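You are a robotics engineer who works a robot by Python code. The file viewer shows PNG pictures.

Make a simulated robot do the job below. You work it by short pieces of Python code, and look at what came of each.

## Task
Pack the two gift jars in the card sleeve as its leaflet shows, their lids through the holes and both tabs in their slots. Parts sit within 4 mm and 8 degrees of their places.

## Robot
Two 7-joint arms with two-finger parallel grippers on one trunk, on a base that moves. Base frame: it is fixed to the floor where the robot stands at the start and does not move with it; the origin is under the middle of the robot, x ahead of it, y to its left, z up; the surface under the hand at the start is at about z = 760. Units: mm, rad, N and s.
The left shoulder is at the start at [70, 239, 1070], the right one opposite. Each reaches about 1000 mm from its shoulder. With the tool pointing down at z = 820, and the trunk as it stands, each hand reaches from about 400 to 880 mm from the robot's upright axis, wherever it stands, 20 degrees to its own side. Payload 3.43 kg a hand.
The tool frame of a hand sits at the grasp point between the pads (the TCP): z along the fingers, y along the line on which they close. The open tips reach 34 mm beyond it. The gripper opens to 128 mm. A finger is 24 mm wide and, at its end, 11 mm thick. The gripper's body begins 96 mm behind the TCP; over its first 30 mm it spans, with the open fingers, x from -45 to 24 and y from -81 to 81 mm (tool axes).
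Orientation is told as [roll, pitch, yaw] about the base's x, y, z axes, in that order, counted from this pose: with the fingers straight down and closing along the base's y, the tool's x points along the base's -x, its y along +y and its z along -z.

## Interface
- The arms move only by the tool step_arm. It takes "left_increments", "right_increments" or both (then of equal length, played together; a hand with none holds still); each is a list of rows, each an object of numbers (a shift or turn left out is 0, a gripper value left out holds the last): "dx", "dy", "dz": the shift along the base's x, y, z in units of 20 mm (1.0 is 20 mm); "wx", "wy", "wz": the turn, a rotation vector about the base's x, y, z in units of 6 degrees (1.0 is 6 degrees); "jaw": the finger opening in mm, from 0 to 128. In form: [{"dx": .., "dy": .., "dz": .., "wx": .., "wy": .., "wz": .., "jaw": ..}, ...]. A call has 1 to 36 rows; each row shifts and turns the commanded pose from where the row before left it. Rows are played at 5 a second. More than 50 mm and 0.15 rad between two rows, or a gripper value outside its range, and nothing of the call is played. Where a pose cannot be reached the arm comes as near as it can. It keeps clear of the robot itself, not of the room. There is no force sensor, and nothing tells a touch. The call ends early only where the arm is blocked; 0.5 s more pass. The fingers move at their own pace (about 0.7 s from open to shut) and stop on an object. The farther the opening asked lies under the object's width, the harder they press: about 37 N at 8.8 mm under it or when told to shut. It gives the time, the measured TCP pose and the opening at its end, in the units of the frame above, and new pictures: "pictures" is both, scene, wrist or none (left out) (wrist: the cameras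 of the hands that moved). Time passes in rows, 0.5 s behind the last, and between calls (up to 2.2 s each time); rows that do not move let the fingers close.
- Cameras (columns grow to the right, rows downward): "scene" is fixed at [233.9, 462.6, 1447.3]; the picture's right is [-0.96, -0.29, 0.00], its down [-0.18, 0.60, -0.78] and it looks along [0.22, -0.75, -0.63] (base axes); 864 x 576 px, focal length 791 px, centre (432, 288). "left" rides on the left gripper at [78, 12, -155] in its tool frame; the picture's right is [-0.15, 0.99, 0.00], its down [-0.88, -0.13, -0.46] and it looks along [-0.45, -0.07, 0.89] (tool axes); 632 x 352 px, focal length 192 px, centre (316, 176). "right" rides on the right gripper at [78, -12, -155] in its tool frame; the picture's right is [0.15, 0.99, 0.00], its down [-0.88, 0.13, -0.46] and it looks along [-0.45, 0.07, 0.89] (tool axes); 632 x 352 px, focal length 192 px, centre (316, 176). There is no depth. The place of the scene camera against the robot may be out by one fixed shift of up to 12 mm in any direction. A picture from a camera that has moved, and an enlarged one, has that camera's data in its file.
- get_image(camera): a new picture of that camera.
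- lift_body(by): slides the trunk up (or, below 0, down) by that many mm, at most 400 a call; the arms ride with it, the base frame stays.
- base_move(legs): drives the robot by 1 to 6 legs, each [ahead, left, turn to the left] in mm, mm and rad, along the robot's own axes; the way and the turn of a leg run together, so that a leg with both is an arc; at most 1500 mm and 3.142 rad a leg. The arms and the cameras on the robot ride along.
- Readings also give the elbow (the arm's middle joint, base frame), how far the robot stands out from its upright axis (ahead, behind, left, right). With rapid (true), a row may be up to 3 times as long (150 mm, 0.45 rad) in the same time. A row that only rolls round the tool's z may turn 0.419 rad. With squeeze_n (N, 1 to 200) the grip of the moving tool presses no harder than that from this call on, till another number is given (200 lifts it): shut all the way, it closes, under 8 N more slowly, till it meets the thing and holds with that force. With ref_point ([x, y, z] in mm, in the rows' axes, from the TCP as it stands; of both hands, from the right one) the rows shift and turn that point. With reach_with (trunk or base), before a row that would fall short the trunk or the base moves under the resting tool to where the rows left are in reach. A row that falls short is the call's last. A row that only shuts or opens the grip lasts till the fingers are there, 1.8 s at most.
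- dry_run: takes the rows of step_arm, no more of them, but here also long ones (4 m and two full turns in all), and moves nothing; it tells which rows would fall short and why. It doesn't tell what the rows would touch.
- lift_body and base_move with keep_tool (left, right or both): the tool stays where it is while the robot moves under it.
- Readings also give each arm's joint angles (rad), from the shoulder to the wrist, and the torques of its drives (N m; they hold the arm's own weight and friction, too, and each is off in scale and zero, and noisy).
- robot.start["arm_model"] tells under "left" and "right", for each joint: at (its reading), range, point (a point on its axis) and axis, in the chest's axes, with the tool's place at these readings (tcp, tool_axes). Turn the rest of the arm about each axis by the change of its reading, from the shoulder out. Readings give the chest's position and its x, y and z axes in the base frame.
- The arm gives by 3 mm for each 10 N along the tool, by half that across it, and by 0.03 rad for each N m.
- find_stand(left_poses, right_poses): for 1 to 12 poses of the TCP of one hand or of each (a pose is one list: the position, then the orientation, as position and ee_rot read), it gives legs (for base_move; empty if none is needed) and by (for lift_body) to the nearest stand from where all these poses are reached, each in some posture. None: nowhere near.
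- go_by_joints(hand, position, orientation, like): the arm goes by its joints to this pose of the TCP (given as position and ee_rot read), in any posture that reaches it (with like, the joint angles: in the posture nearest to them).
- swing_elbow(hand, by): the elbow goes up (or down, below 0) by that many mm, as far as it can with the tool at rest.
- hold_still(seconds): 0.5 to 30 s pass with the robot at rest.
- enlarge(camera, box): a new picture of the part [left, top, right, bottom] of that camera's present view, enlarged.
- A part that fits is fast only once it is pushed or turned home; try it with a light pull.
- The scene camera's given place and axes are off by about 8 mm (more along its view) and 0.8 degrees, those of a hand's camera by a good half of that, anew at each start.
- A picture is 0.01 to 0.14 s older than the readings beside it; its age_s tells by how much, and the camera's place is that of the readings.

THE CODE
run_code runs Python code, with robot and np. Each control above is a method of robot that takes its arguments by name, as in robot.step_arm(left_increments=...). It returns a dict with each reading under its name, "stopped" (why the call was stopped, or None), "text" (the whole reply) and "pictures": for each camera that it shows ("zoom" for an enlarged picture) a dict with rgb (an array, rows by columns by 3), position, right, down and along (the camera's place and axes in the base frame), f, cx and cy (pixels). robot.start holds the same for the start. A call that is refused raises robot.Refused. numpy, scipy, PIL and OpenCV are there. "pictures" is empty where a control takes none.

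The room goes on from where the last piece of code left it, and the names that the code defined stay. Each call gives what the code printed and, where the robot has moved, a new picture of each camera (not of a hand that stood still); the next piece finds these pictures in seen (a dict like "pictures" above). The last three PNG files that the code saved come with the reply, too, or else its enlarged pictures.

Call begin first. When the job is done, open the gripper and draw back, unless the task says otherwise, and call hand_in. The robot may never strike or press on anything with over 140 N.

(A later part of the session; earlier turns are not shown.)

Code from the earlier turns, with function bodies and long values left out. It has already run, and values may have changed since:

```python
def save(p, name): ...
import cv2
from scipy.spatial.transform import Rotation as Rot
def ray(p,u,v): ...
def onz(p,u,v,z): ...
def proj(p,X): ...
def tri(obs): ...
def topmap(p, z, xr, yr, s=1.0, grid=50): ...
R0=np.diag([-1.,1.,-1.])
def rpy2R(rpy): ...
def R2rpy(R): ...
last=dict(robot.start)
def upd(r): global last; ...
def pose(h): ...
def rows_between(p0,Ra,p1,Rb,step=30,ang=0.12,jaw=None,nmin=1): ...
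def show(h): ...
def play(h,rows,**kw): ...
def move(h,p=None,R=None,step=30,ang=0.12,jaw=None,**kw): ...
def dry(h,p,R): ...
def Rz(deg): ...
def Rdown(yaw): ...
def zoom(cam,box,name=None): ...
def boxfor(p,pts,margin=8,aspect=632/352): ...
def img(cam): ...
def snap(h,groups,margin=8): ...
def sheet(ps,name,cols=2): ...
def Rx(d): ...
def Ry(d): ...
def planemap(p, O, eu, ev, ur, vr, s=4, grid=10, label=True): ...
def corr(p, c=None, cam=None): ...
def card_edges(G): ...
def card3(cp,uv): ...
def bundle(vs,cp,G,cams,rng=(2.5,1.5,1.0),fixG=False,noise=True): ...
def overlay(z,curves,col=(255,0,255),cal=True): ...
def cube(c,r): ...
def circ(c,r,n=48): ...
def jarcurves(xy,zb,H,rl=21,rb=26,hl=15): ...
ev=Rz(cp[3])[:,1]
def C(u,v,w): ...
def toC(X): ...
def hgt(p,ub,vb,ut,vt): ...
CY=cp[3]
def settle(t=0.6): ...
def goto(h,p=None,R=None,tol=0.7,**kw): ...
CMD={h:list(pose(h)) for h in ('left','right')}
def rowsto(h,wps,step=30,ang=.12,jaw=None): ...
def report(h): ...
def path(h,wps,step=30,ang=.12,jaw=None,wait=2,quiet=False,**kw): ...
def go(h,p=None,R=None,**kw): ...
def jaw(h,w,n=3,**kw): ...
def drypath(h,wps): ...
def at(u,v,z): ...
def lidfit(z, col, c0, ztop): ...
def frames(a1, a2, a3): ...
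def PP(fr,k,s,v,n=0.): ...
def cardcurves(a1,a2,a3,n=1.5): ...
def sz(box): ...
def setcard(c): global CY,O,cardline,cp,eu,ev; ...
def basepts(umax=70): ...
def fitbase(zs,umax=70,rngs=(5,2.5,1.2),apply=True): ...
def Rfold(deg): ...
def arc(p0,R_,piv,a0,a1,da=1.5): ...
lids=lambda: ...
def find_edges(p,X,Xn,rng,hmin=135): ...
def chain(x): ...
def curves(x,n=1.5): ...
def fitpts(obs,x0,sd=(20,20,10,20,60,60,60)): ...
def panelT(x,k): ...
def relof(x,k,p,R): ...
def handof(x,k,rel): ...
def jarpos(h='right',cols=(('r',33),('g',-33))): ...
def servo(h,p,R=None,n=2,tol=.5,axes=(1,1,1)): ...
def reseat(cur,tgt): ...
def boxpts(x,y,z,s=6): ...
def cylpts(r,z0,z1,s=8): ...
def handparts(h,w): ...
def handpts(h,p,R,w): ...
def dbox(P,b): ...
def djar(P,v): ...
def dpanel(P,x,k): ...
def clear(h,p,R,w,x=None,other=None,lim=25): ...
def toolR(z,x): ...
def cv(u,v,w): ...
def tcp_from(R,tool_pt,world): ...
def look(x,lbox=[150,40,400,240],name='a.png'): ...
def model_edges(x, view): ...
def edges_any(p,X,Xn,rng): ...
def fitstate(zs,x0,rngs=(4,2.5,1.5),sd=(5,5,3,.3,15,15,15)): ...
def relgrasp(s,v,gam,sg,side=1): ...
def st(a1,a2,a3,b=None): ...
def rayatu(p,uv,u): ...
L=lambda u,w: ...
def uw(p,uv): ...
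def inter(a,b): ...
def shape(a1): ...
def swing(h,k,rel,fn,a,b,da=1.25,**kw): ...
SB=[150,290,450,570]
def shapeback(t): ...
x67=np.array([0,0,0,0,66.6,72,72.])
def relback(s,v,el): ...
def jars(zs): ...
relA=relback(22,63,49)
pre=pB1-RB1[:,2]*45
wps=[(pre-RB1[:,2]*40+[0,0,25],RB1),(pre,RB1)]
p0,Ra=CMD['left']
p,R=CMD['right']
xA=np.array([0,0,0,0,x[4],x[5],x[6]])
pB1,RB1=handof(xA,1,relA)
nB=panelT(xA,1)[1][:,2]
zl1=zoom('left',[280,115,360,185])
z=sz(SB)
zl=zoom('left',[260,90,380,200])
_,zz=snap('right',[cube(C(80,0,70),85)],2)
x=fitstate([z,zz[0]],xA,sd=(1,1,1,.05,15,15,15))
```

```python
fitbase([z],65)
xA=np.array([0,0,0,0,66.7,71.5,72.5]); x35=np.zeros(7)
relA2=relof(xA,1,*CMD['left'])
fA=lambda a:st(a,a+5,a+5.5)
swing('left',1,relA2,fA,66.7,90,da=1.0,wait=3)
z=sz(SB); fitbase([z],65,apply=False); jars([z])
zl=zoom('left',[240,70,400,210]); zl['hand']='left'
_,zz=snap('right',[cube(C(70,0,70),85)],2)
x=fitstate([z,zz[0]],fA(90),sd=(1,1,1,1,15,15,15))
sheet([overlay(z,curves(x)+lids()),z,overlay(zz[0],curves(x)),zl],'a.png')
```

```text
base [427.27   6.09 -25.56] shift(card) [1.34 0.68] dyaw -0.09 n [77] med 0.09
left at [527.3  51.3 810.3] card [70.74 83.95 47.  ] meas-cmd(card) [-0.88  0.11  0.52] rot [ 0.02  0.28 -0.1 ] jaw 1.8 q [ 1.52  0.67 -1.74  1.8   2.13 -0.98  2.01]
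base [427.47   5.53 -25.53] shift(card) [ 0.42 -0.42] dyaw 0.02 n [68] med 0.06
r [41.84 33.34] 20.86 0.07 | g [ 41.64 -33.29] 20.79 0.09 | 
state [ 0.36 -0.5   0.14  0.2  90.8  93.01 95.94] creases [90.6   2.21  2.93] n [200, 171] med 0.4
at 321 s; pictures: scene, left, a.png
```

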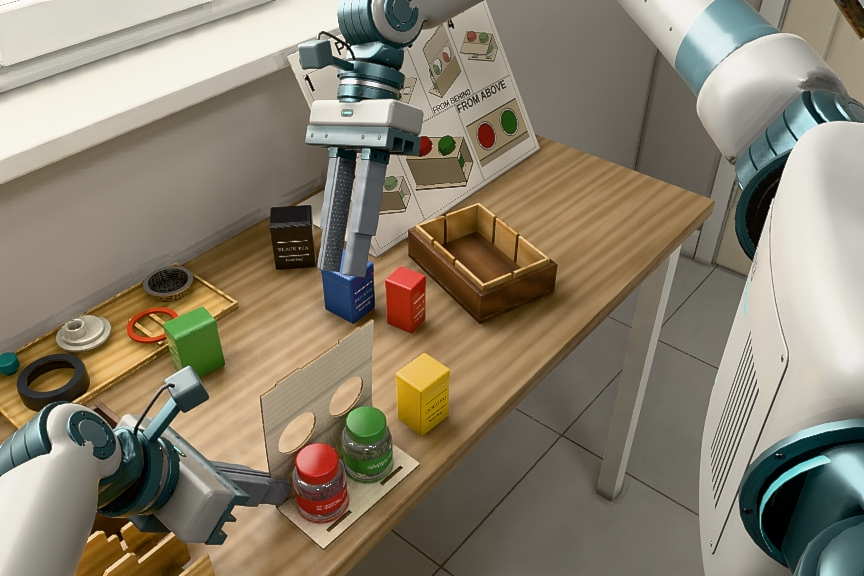

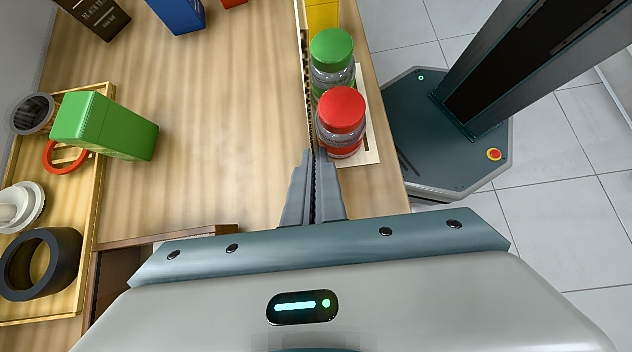

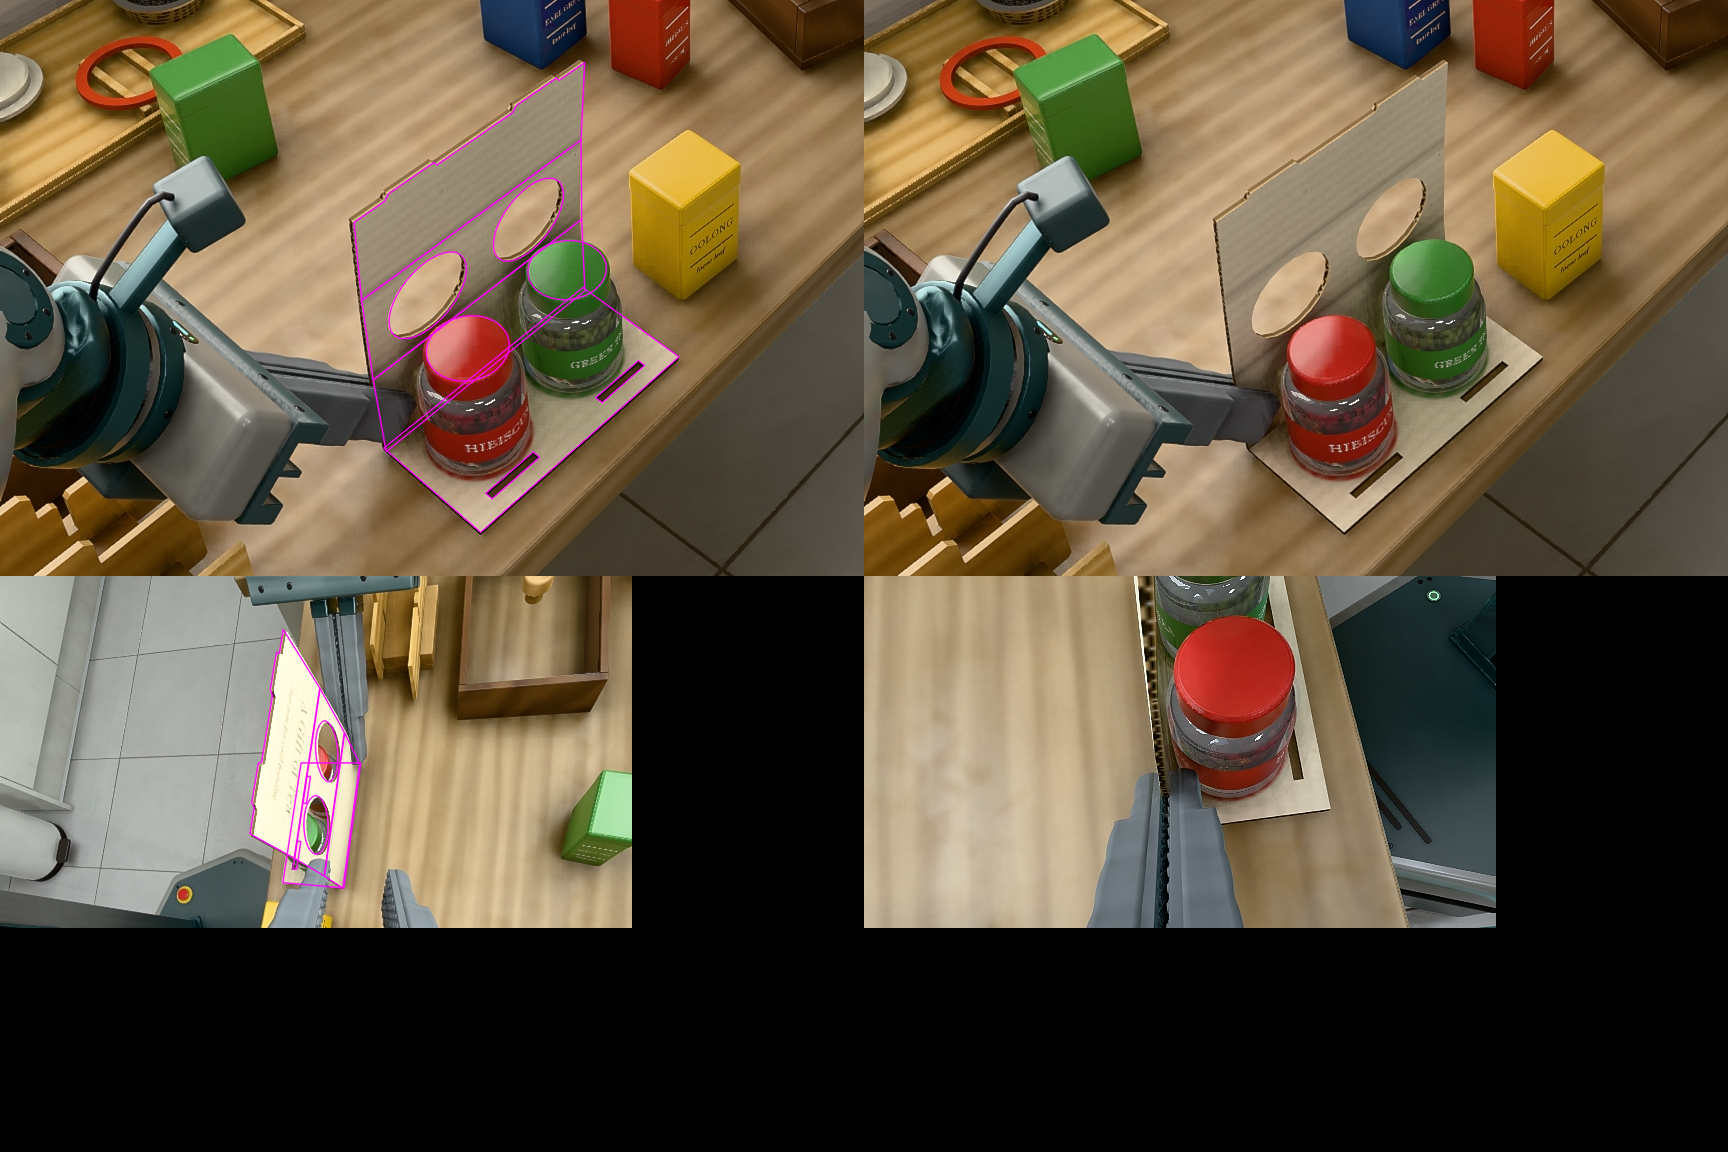

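```python
fitbase([z],65)
def Rp(psi): return Rz(CY)@Ry(psi)@R0
def pusher(x,s,v,psi,edge=+1,gap=0.):
    F=chain(x); R=Rp(psi); return tcp_from(R,(11.5*edge,0,33.5),F(3,s,v,-1.25-gap)),R
def f4(a2):
    t=np.clip((a2-95)/22,0,1); return st(90,a2,a2+.5+3.5*t)
def p4(a2,gap=0): return pusher(f4(a2),11,-4,np.interp(a2,[95,180],[12,-14]),1,gap)
oth=('left',*pose('left'),2)
for a in (95,110,130,150,165,180): print(a,clear('right',*p4(a),0,f4(a),oth,25))
def p5(a2,phi,s=40,psi=-20): return pusher(st(90,a2,phi),s,-4,psi,-1)
for ph in (205,225,250,270): print(ph,clear('right',*p5(180,ph),0,st(90,180,ph),oth,25))
pp,Rr=p4(95,25)
wps=[(pp+cv(20,-50,40),Rr),(pp,Rr)]
p0,Ra=CMD['right']
for t in np.linspace(0,1,5):
    R=Rot.from_rotvec(Rot.from_matrix(Rr@Ra.T).as_rotvec()*t).as_matrix()@Ra; print(round(t,1),clear('right',p0+(wps[0][0]-p0)*t,R,0,f4(95),oth,30))
drypath('right',wps+[p4(a) for a in (95,110,130,150,165,180)]+[p5(180,ph) for ph in (205,225,250,270)])
```

```text
base [427.47   5.53 -25.53] shift(card) [ 0.42 -0.42] dyaw 0.02 n [68] med 0.06
95 fing/p3:-1 fing/p2:10
110 fing/p3:-1 fing/p2:9
130 fing/p3:-1 fing/p2:7
150 fing/p3:-1 fing/p2:5 fing/Gjar:24 body/o_cam:24 fing/Rjar:25
165 fing/p3:-1 fing/p2:3 fing/Gjar:9 fing/Rjar:13 body/o_cam:24
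180 fing/p3:-1 fing/p2:1 fing/Gjar:5 fing/Rjar:11
205 fing/p3:-1
225 fing/p3:-1
250 fing/p3:-1 fing/table:15 fing/p0:18 fing/Gjar:22 fing/p2:24
270 fing/p3:-1 fing/Gjar:10 fing/table:10 fing/p0:11 fing/p2:12 fing/Rjar:14
0.0 
0.2 
0.5 
0.8 
1.0 
13 every row is in reach
at 321 s; pictures: scene
```

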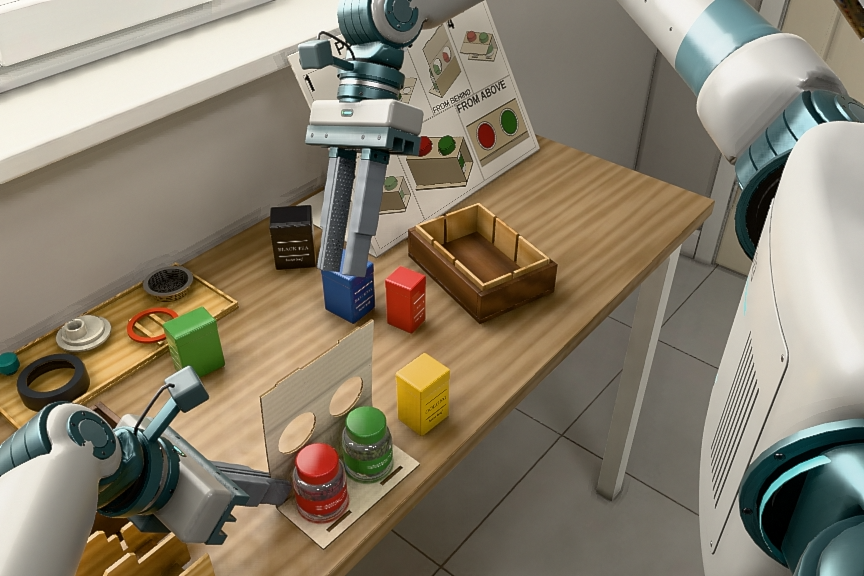

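```python
path('right',wps[:1],step=12,ang=.08,jaw=0,wait=1)
path('right',wps[1:],step=10,wait=3); report('left')
z=sz(SB); fitbase([z],65); jars([z])
_,zz=snap('right',[cube(C(60,0,90),75)],2)
zl=zoom('left',[240,0,440,200]); zl['hand']='left'
sheet([overlay(z,curves(f4(95))+lids()),overlay(zz[0],curves(f4(95))),overlay(zl,curves(f4(95)))],'a.png')
```

```text
right at [521.  -98.3 962.5] card [129.15 -53.37 199.2 ] meas-cmd(card) [0.05 0.63 0.58] rot [-0.01  0.23  0.18] jaw 0.0 q [ 1.93  0.54 -1.76  1.85 -1.06  1.46 -1.45]
right at [524.8 -44.7 922.4] card [109.47  -3.37 159.1 ] meas-cmd(card) [0.37 0.63 0.48] rot [-0.01  0.23  0.18] jaw 0.0 q [ 1.86  0.42 -1.77  1.81 -1.12  1.39 -1.38]
left at [527.1  51.7 810.3] card [69.99 84.61 47.  ] meas-cmd(card) [-1.24  0.39  0.52] rot [0.12 0.23 0.07] jaw 1.8 q [ 1.52  0.67 -1.74  1.8   2.13 -0.98  2.02]
base [427.23   5.75 -25.41] shift(card) [-0.32  0.1 ] dyaw 0.13 n [63] med 0.06
r [41.25 33.85] 20.84 0.1 | g [ 41.3  -33.06] 20.74 0.11 |
at 328 s; pictures: scene, right, a.png
```

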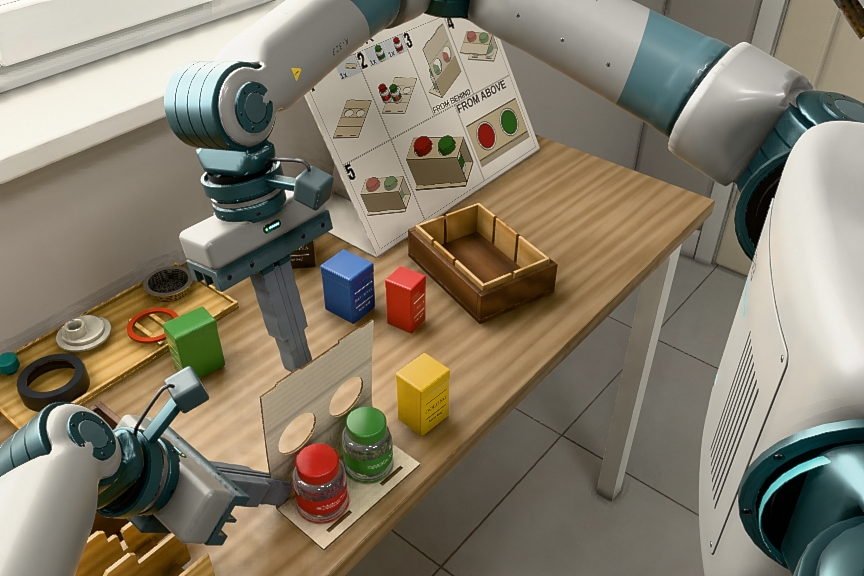

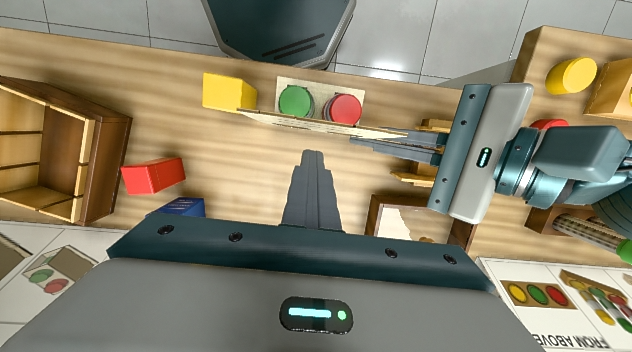

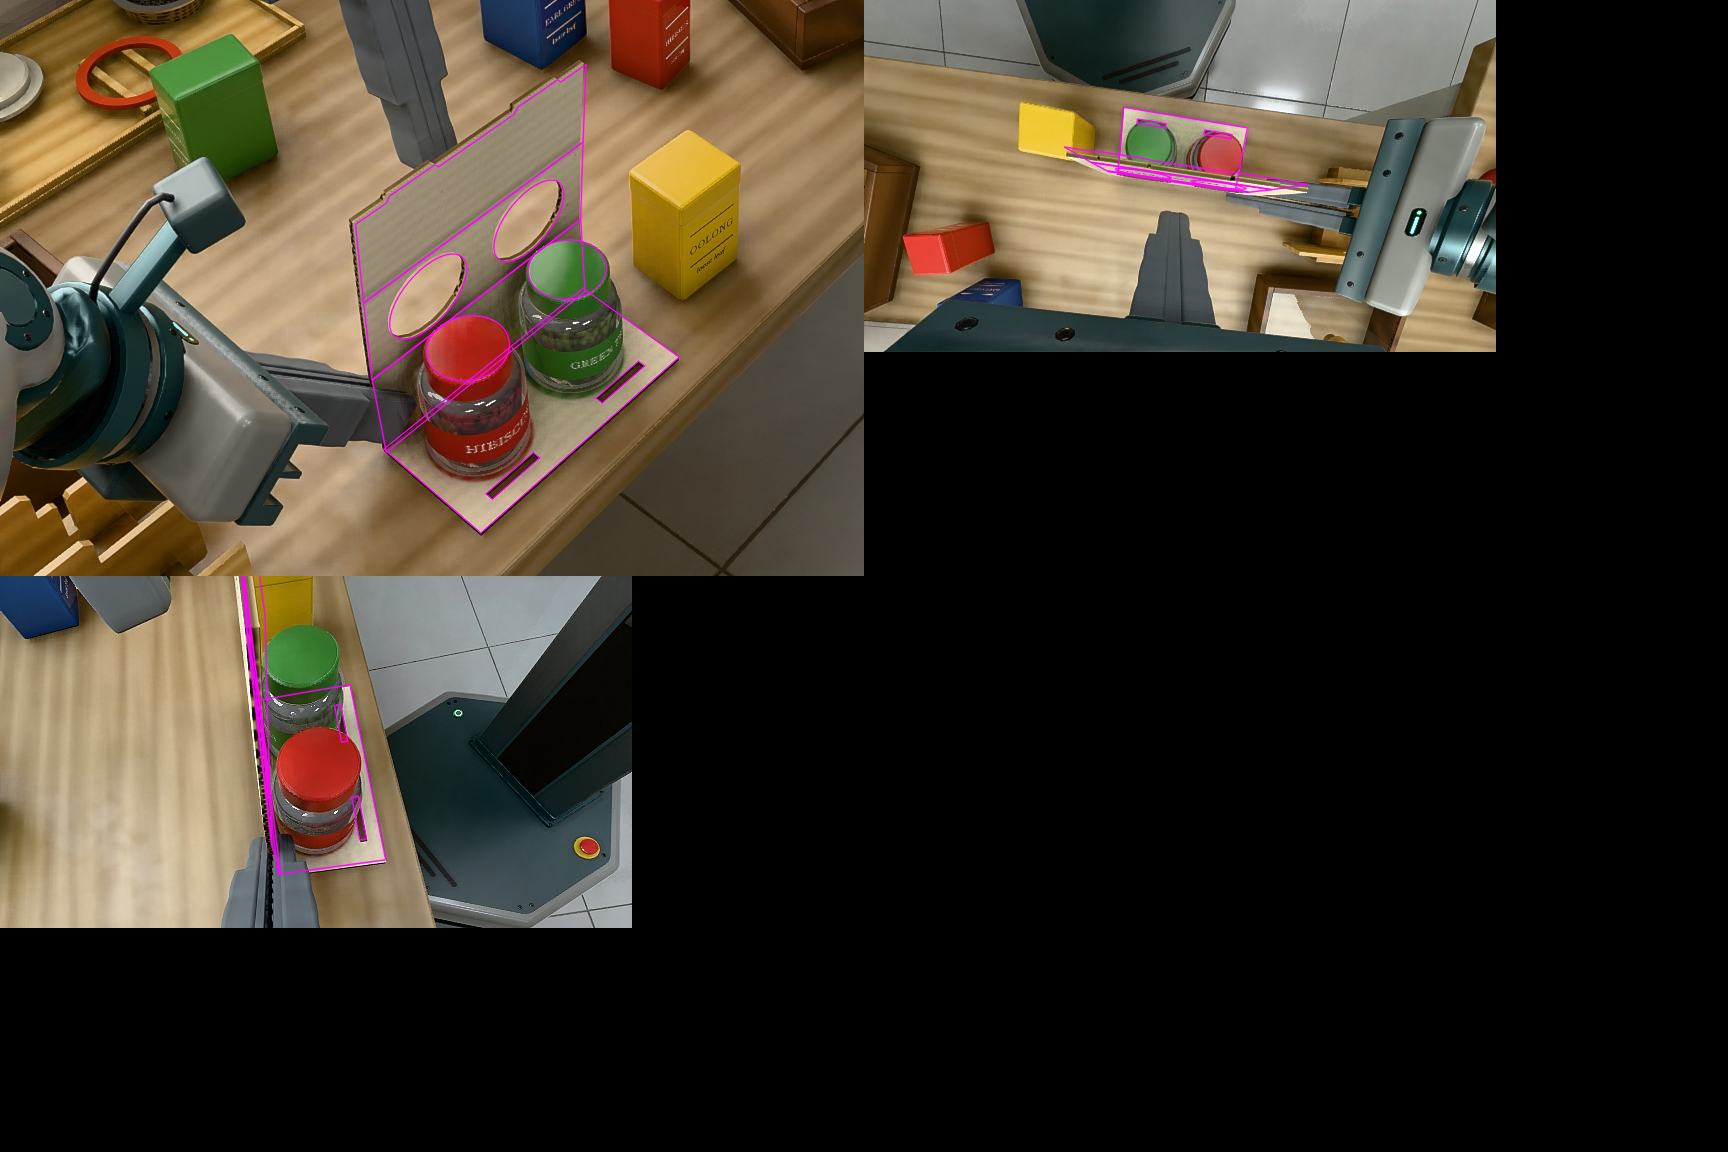

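```python
def look3(x,name='a.png',rb=None,lbox=[240,40,440,200],fit=True):
    z=sz([220,350,460,570]); zl=zoom('left',lbox); zl['hand']='left'
    _,zz=snap('right',[cube(C(25,0,45),60)],2); zr=zz[0]
    fitbase([z],65,apply=False)
    if fit: x=fitstate([z,zl,zr],x,rngs=(3,2,1.5),sd=(1,1,1,.1,4,6,8))
    big=lambda im:cv2.resize(im,(864,481))
    sheet([overlay(z,curves(x,-1.25)),z,big(overlay(zl,curves(x,-1.25))),big(overlay(zr,curves(x,-1.25)))],name); return x,z,zl,zr
go('right',*p4(95,2),step=5,wait=0,quiet=True)
path('right',[p4(a) for a in np.arange(95,130.1,1.75)],wait=3); report('left')
x,z,zl,zr=look3(f4(130))
```

```text
right at [460.2 -14.3 906.6] card [ 38.39  -3.96 143.3 ] meas-cmd(card) [0.12 0.04 0.21] rot [-0.01 -0.03  0.25] jaw 0.0 q [ 1.94  0.32 -1.82  2.07 -1.3   1.29 -1.03]
left at [527.2  51.4 809.8] card [70.72 84.13 46.5 ] meas-cmd(card) [-1.02  0.16  0.02] rot [-0.04  0.02 -0.22] jaw 1.8 q [ 1.51  0.67 -1.74  1.8   2.13 -0.97  2.01]
base [426.98   6.53 -25.85] shift(card) [-0.56  0.6 ] dyaw -0.45 n [65] med 0.05
state [ -0.71   0.68  -0.55  -0.01  89.63 130.52 131.3 ] creases [89.64 40.89  0.78] n [199, 80, 180] med 0.23
at 334 s; pictures: scene, right, a.png
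```

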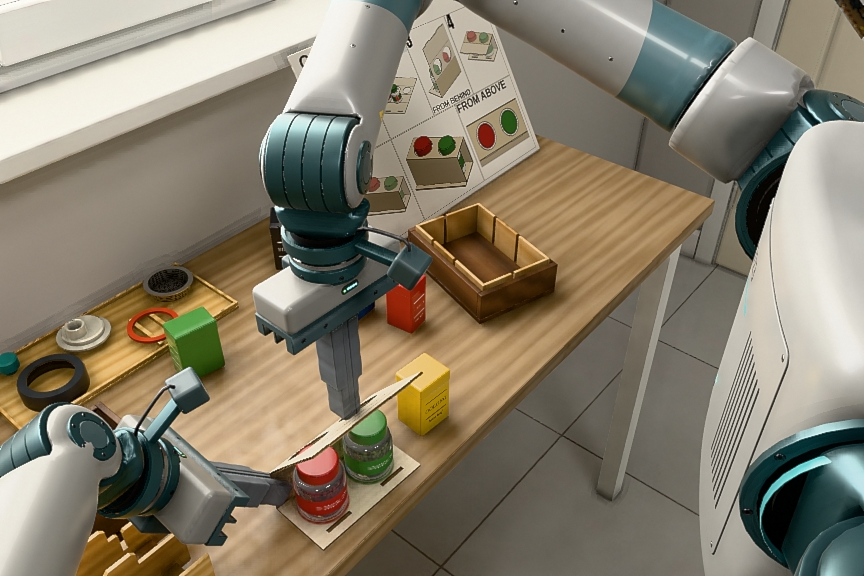

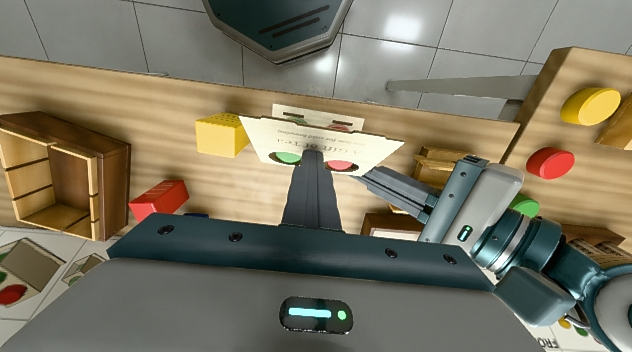

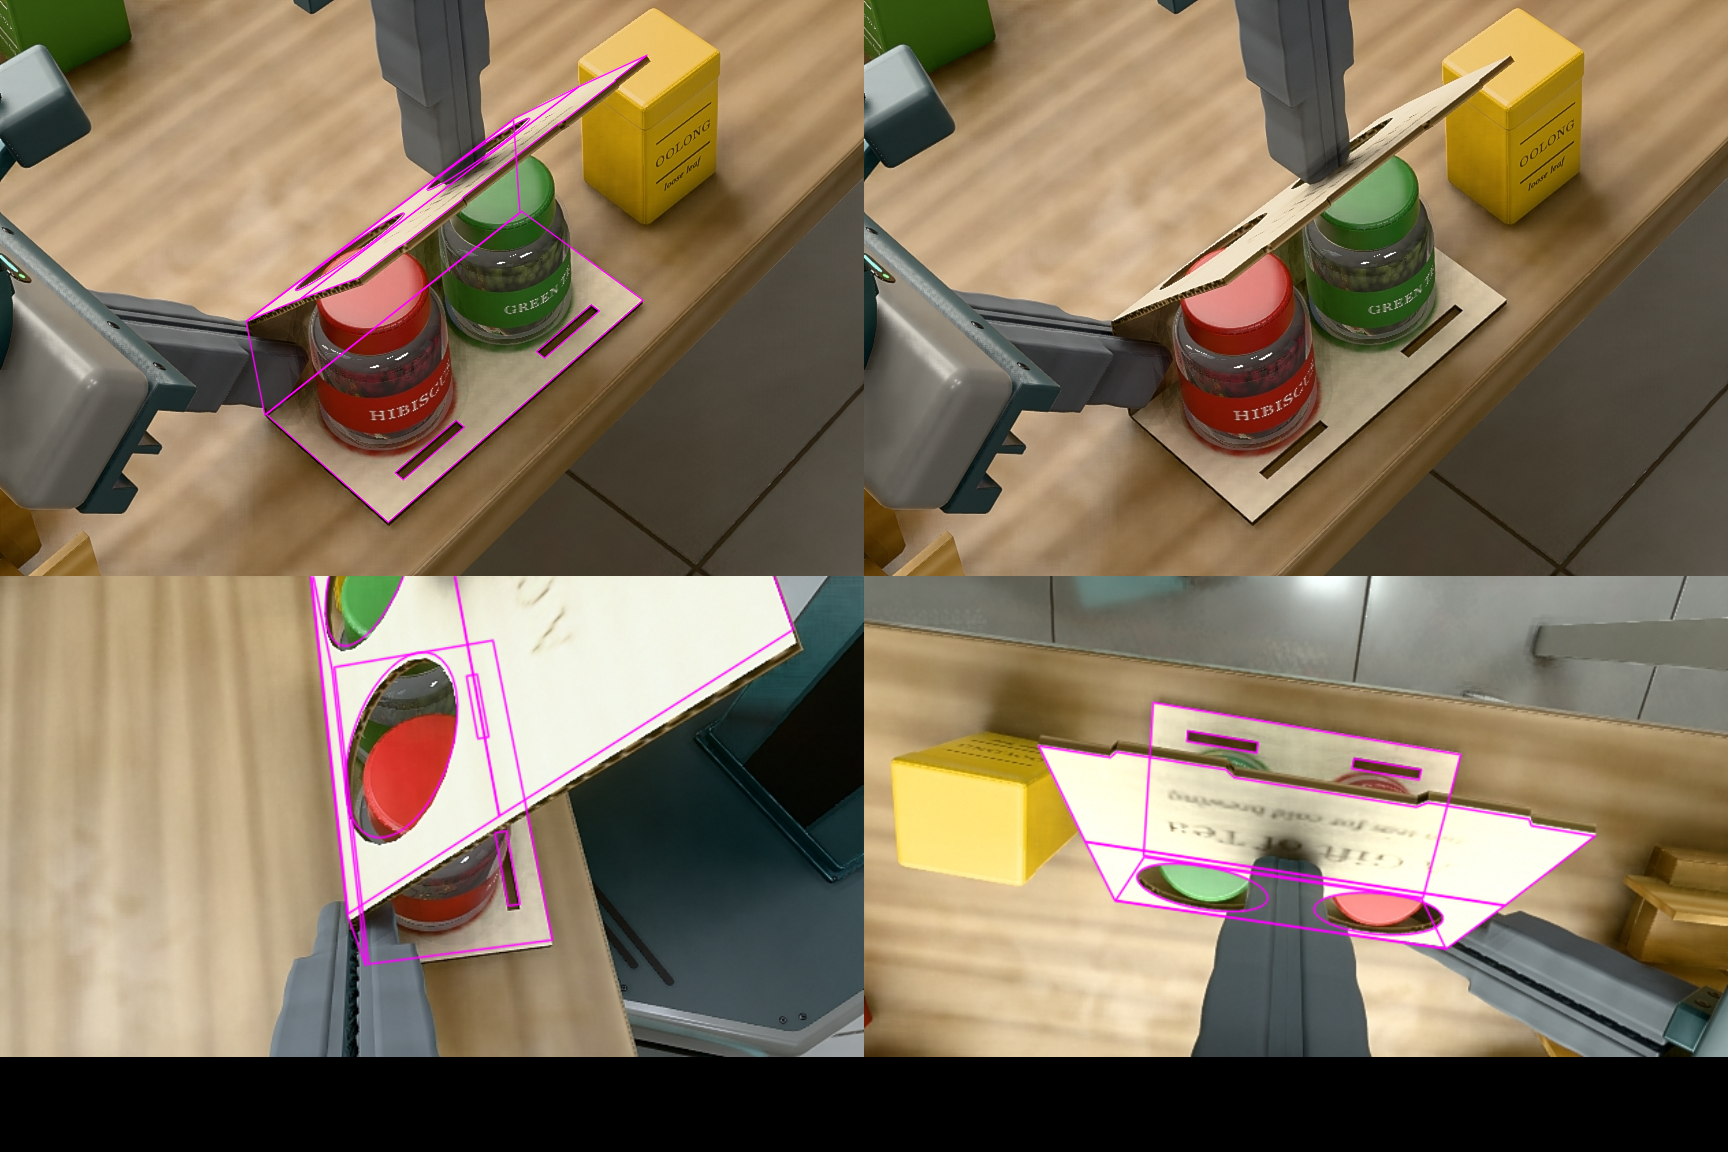

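```python
path('right',[p4(a) for a in np.arange(131,162.1,1.55)],wait=3); report('left')
x,z,zl,zr=look3(st(90,162,163))
```

```text
right at [435.7  -0.5 877.7] card [ 10.34  -2.01 114.4 ] meas-cmd(card) [-0.13  1.99  1.81] rot [-0.05  0.04  0.01] jaw 0.0 q [ 1.96  0.2  -1.88  2.19 -1.49  1.28 -0.77]
left at [527.4  51.7 809.9] card [70.77 84.48 46.6 ] meas-cmd(card) [-0.96  0.52  0.12] rot [ 0.    0.24 -0.06] jaw 1.8 q [ 1.51  0.66 -1.74  1.8   2.13 -0.98  2.01]
base [427.11   6.72 -25.72] shift(card) [-0.52  0.83] dyaw -0.32 n [29] med 0.04
state [ -0.5    0.9   -0.3    0.43  89.47 162.19 163.34] creases [89.04 72.72  1.15] n [186, 119, 136] med 0.14
at 339 s; pictures: scene, right, a.png
```

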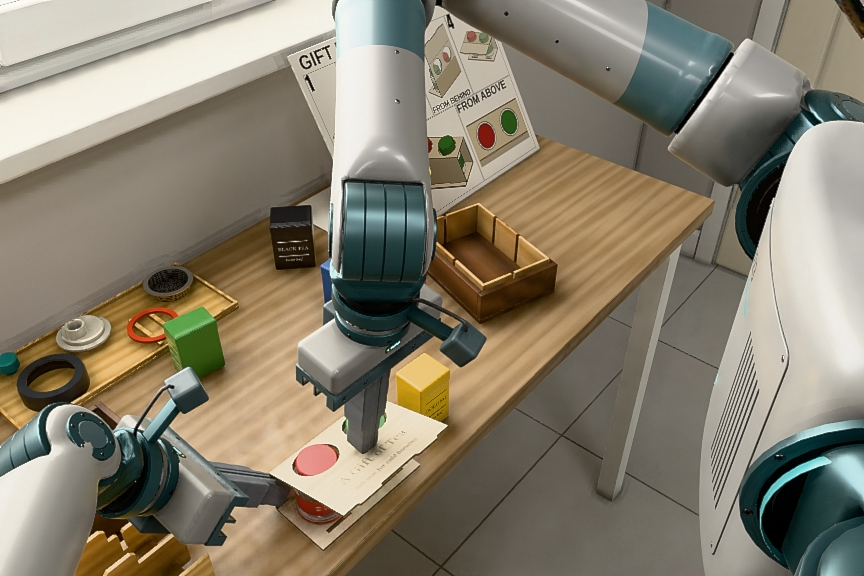

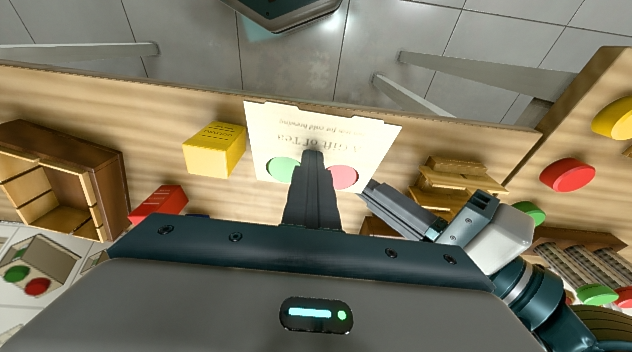

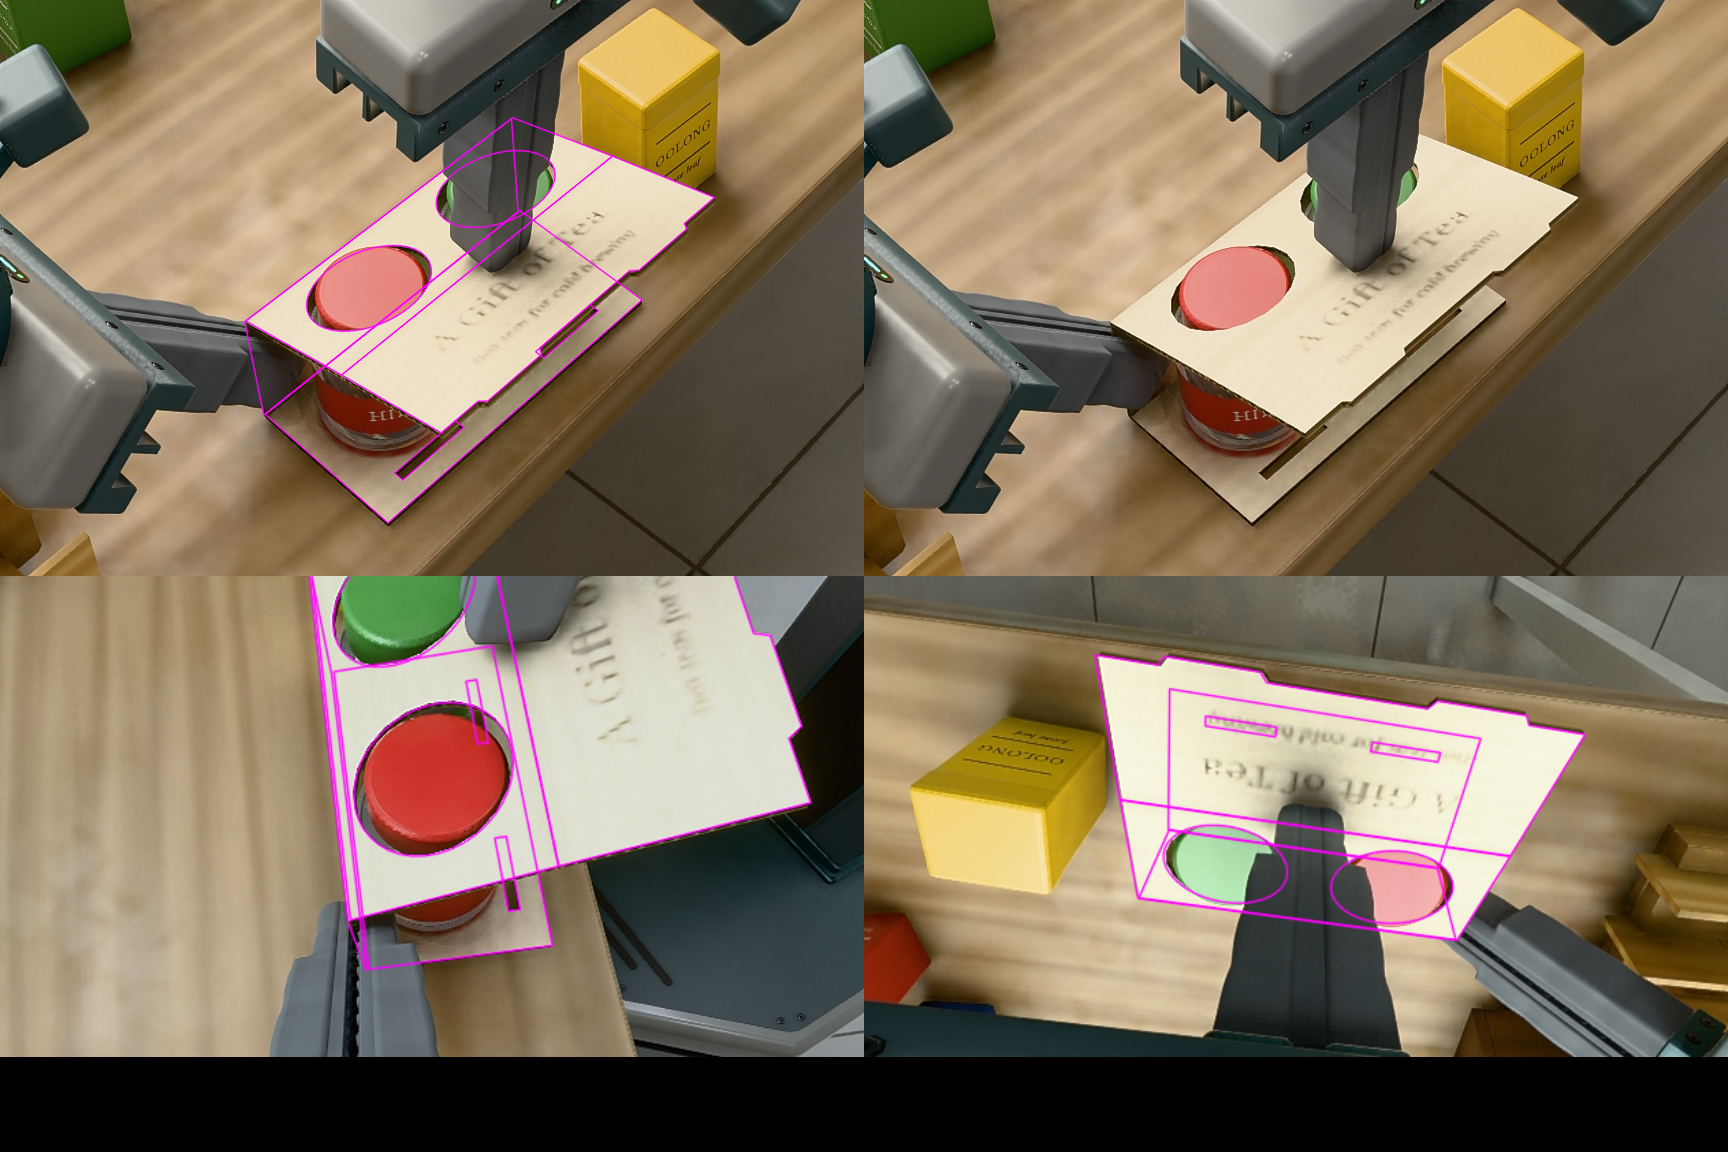

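```python
path('right',[p4(a) for a in np.arange(163,181.1,1.0)],wait=3); report('left')
print(last['right_joint torques'])
x,z,zl,zr=look3(st(90,181,182))
```

```text
right at [430.9   1.1 854.1] card [ 5.31 -2.62 90.8 ] meas-cmd(card) [1.82 1.38 0.76] rot [ 0.11 -0.03 -0.01] jaw 0.0 q [ 1.96  0.13 -1.93  2.23 -1.6   1.3  -0.64]
left at [527.5  51.7 809.9] card [70.86 84.53 46.6 ] meas-cmd(card) [-0.87  0.56  0.12] rot [ 0.    0.24 -0.06] jaw 1.8 q [ 1.52  0.67 -1.74  1.8   2.13 -0.98  2.01]
[22.11, 1.36, 9.87, -0.8, -0.1, 0.06, -0.11]
base [430.98   4.8  -25.27] shift(card) [3.8  0.75] dyaw 0.13 n [21] med 0.3
state [ -0.47   0.64  -0.18   0.01  89.52 180.96 181.75] creases [89.51 91.45  0.79] n [147, 106, 128] med 0.22
at 344 s; pictures: scene, right, a.png
```

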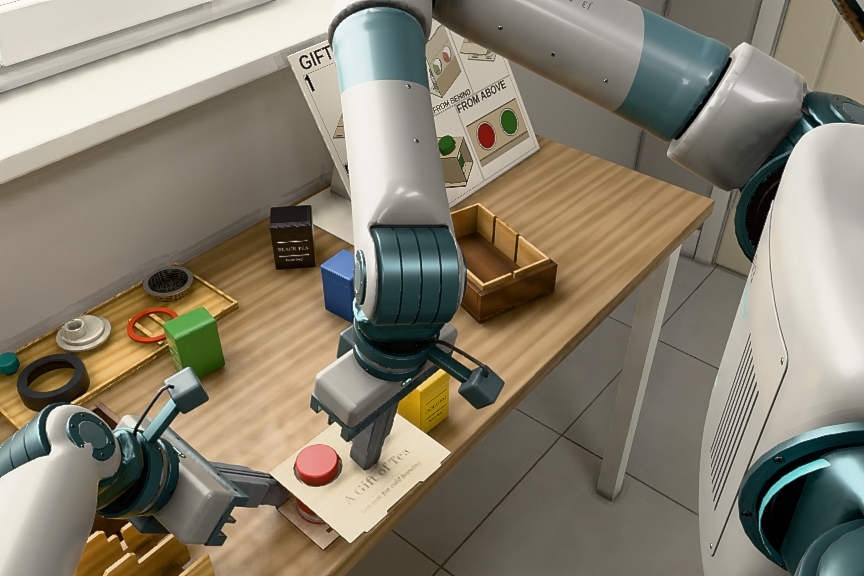

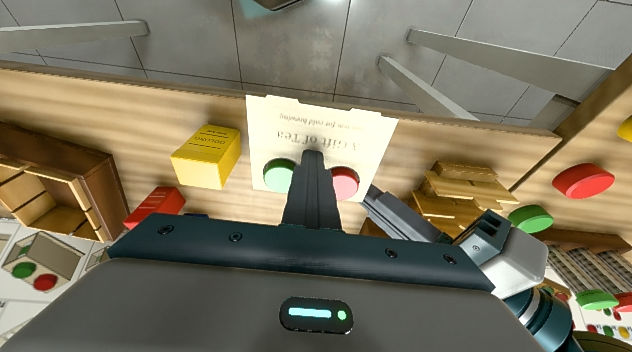

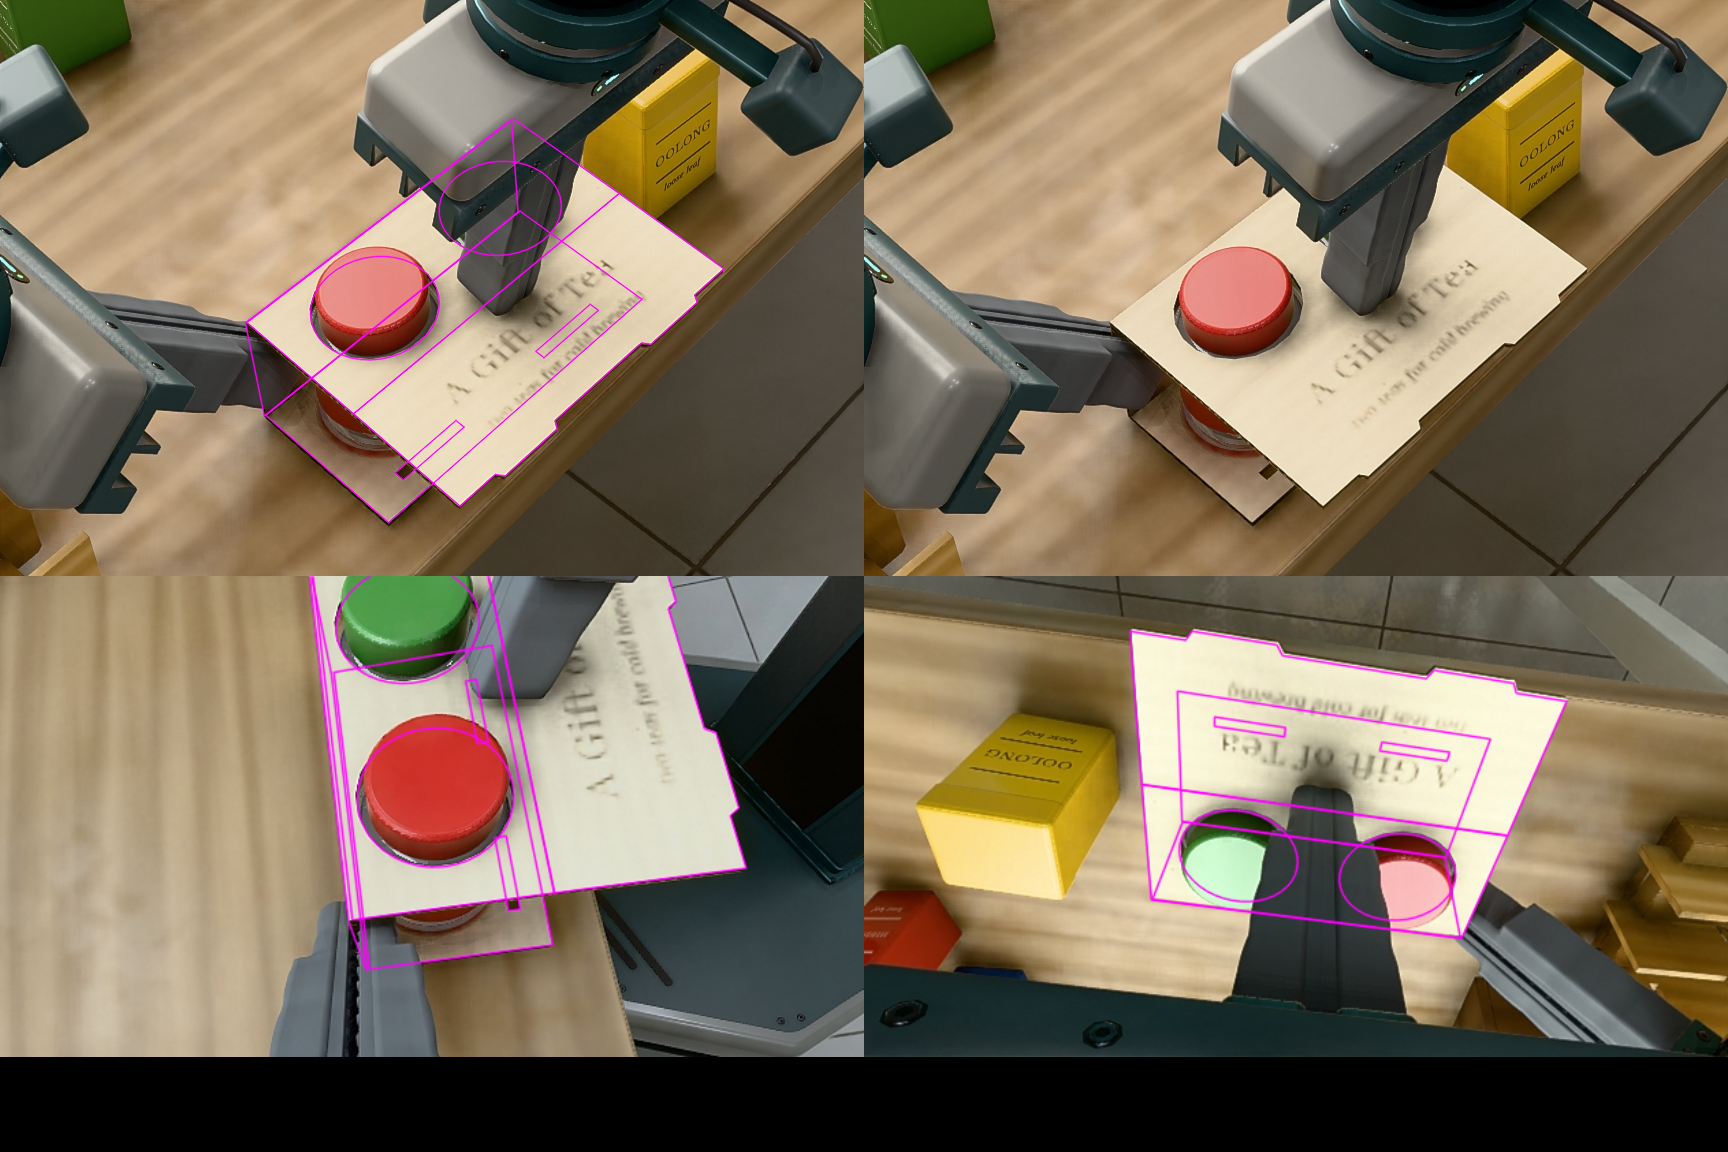

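```python
x35=np.array([-0.5,0.7,-0.2,0,0,0,0.])
for a in (183,185,187):
    path('right',[p4(a-1),p4(a)],wait=2); print(last['right_joint torques'])
x,z,zl,zr=look3(st(89.5,185.5,188))
```

```text
right at [429.8   3.2 851.1] card [ 3.42 -1.2  87.8 ] meas-cmd(card) [0.37 2.1  0.23] rot [ 0.11 -0.03 -0.01] jaw 0.0 q [ 1.96  0.12 -1.93  2.23 -1.61  1.29 -0.63]
[22.1, 2.25, 9.07, -0.39, -0.12, 0.12, -0.15]
right at [430.6   2.3 850.7] card [ 4.53 -1.67 87.4 ] meas-cmd(card) [1.32 1.63 2.28] rot [0.21 0.05 0.01] jaw 0.0 q [ 1.95  0.12 -1.94  2.23 -1.61  1.29 -0.63]
[21.36, 2.12, 8.34, -0.33, -0.08, 0.26, -0.2]
right at [429.4   2.  849.1] card [ 3.57 -2.45 85.8 ] meas-cmd(card) [0.12 0.85 3.14] rot [0.21 0.05 0.01] jaw 0.0 q [ 1.95  0.12 -1.94  2.23 -1.61  1.29 -0.63]
[19.86, 1.25, 6.96, -0.25, 0.2, 0.18, -0.12]
base [426.59   6.95 -26.06] shift(card) [-1.09  0.81] dyaw -0.66 n [17] med 0.22
state [ -0.95   0.45  -0.19  -0.04  88.58 184.42 190.93] creases [88.62 95.84  6.5 ] n [141, 110, 125] med 0.24
at 347 s; pictures: scene, right, a.png
```

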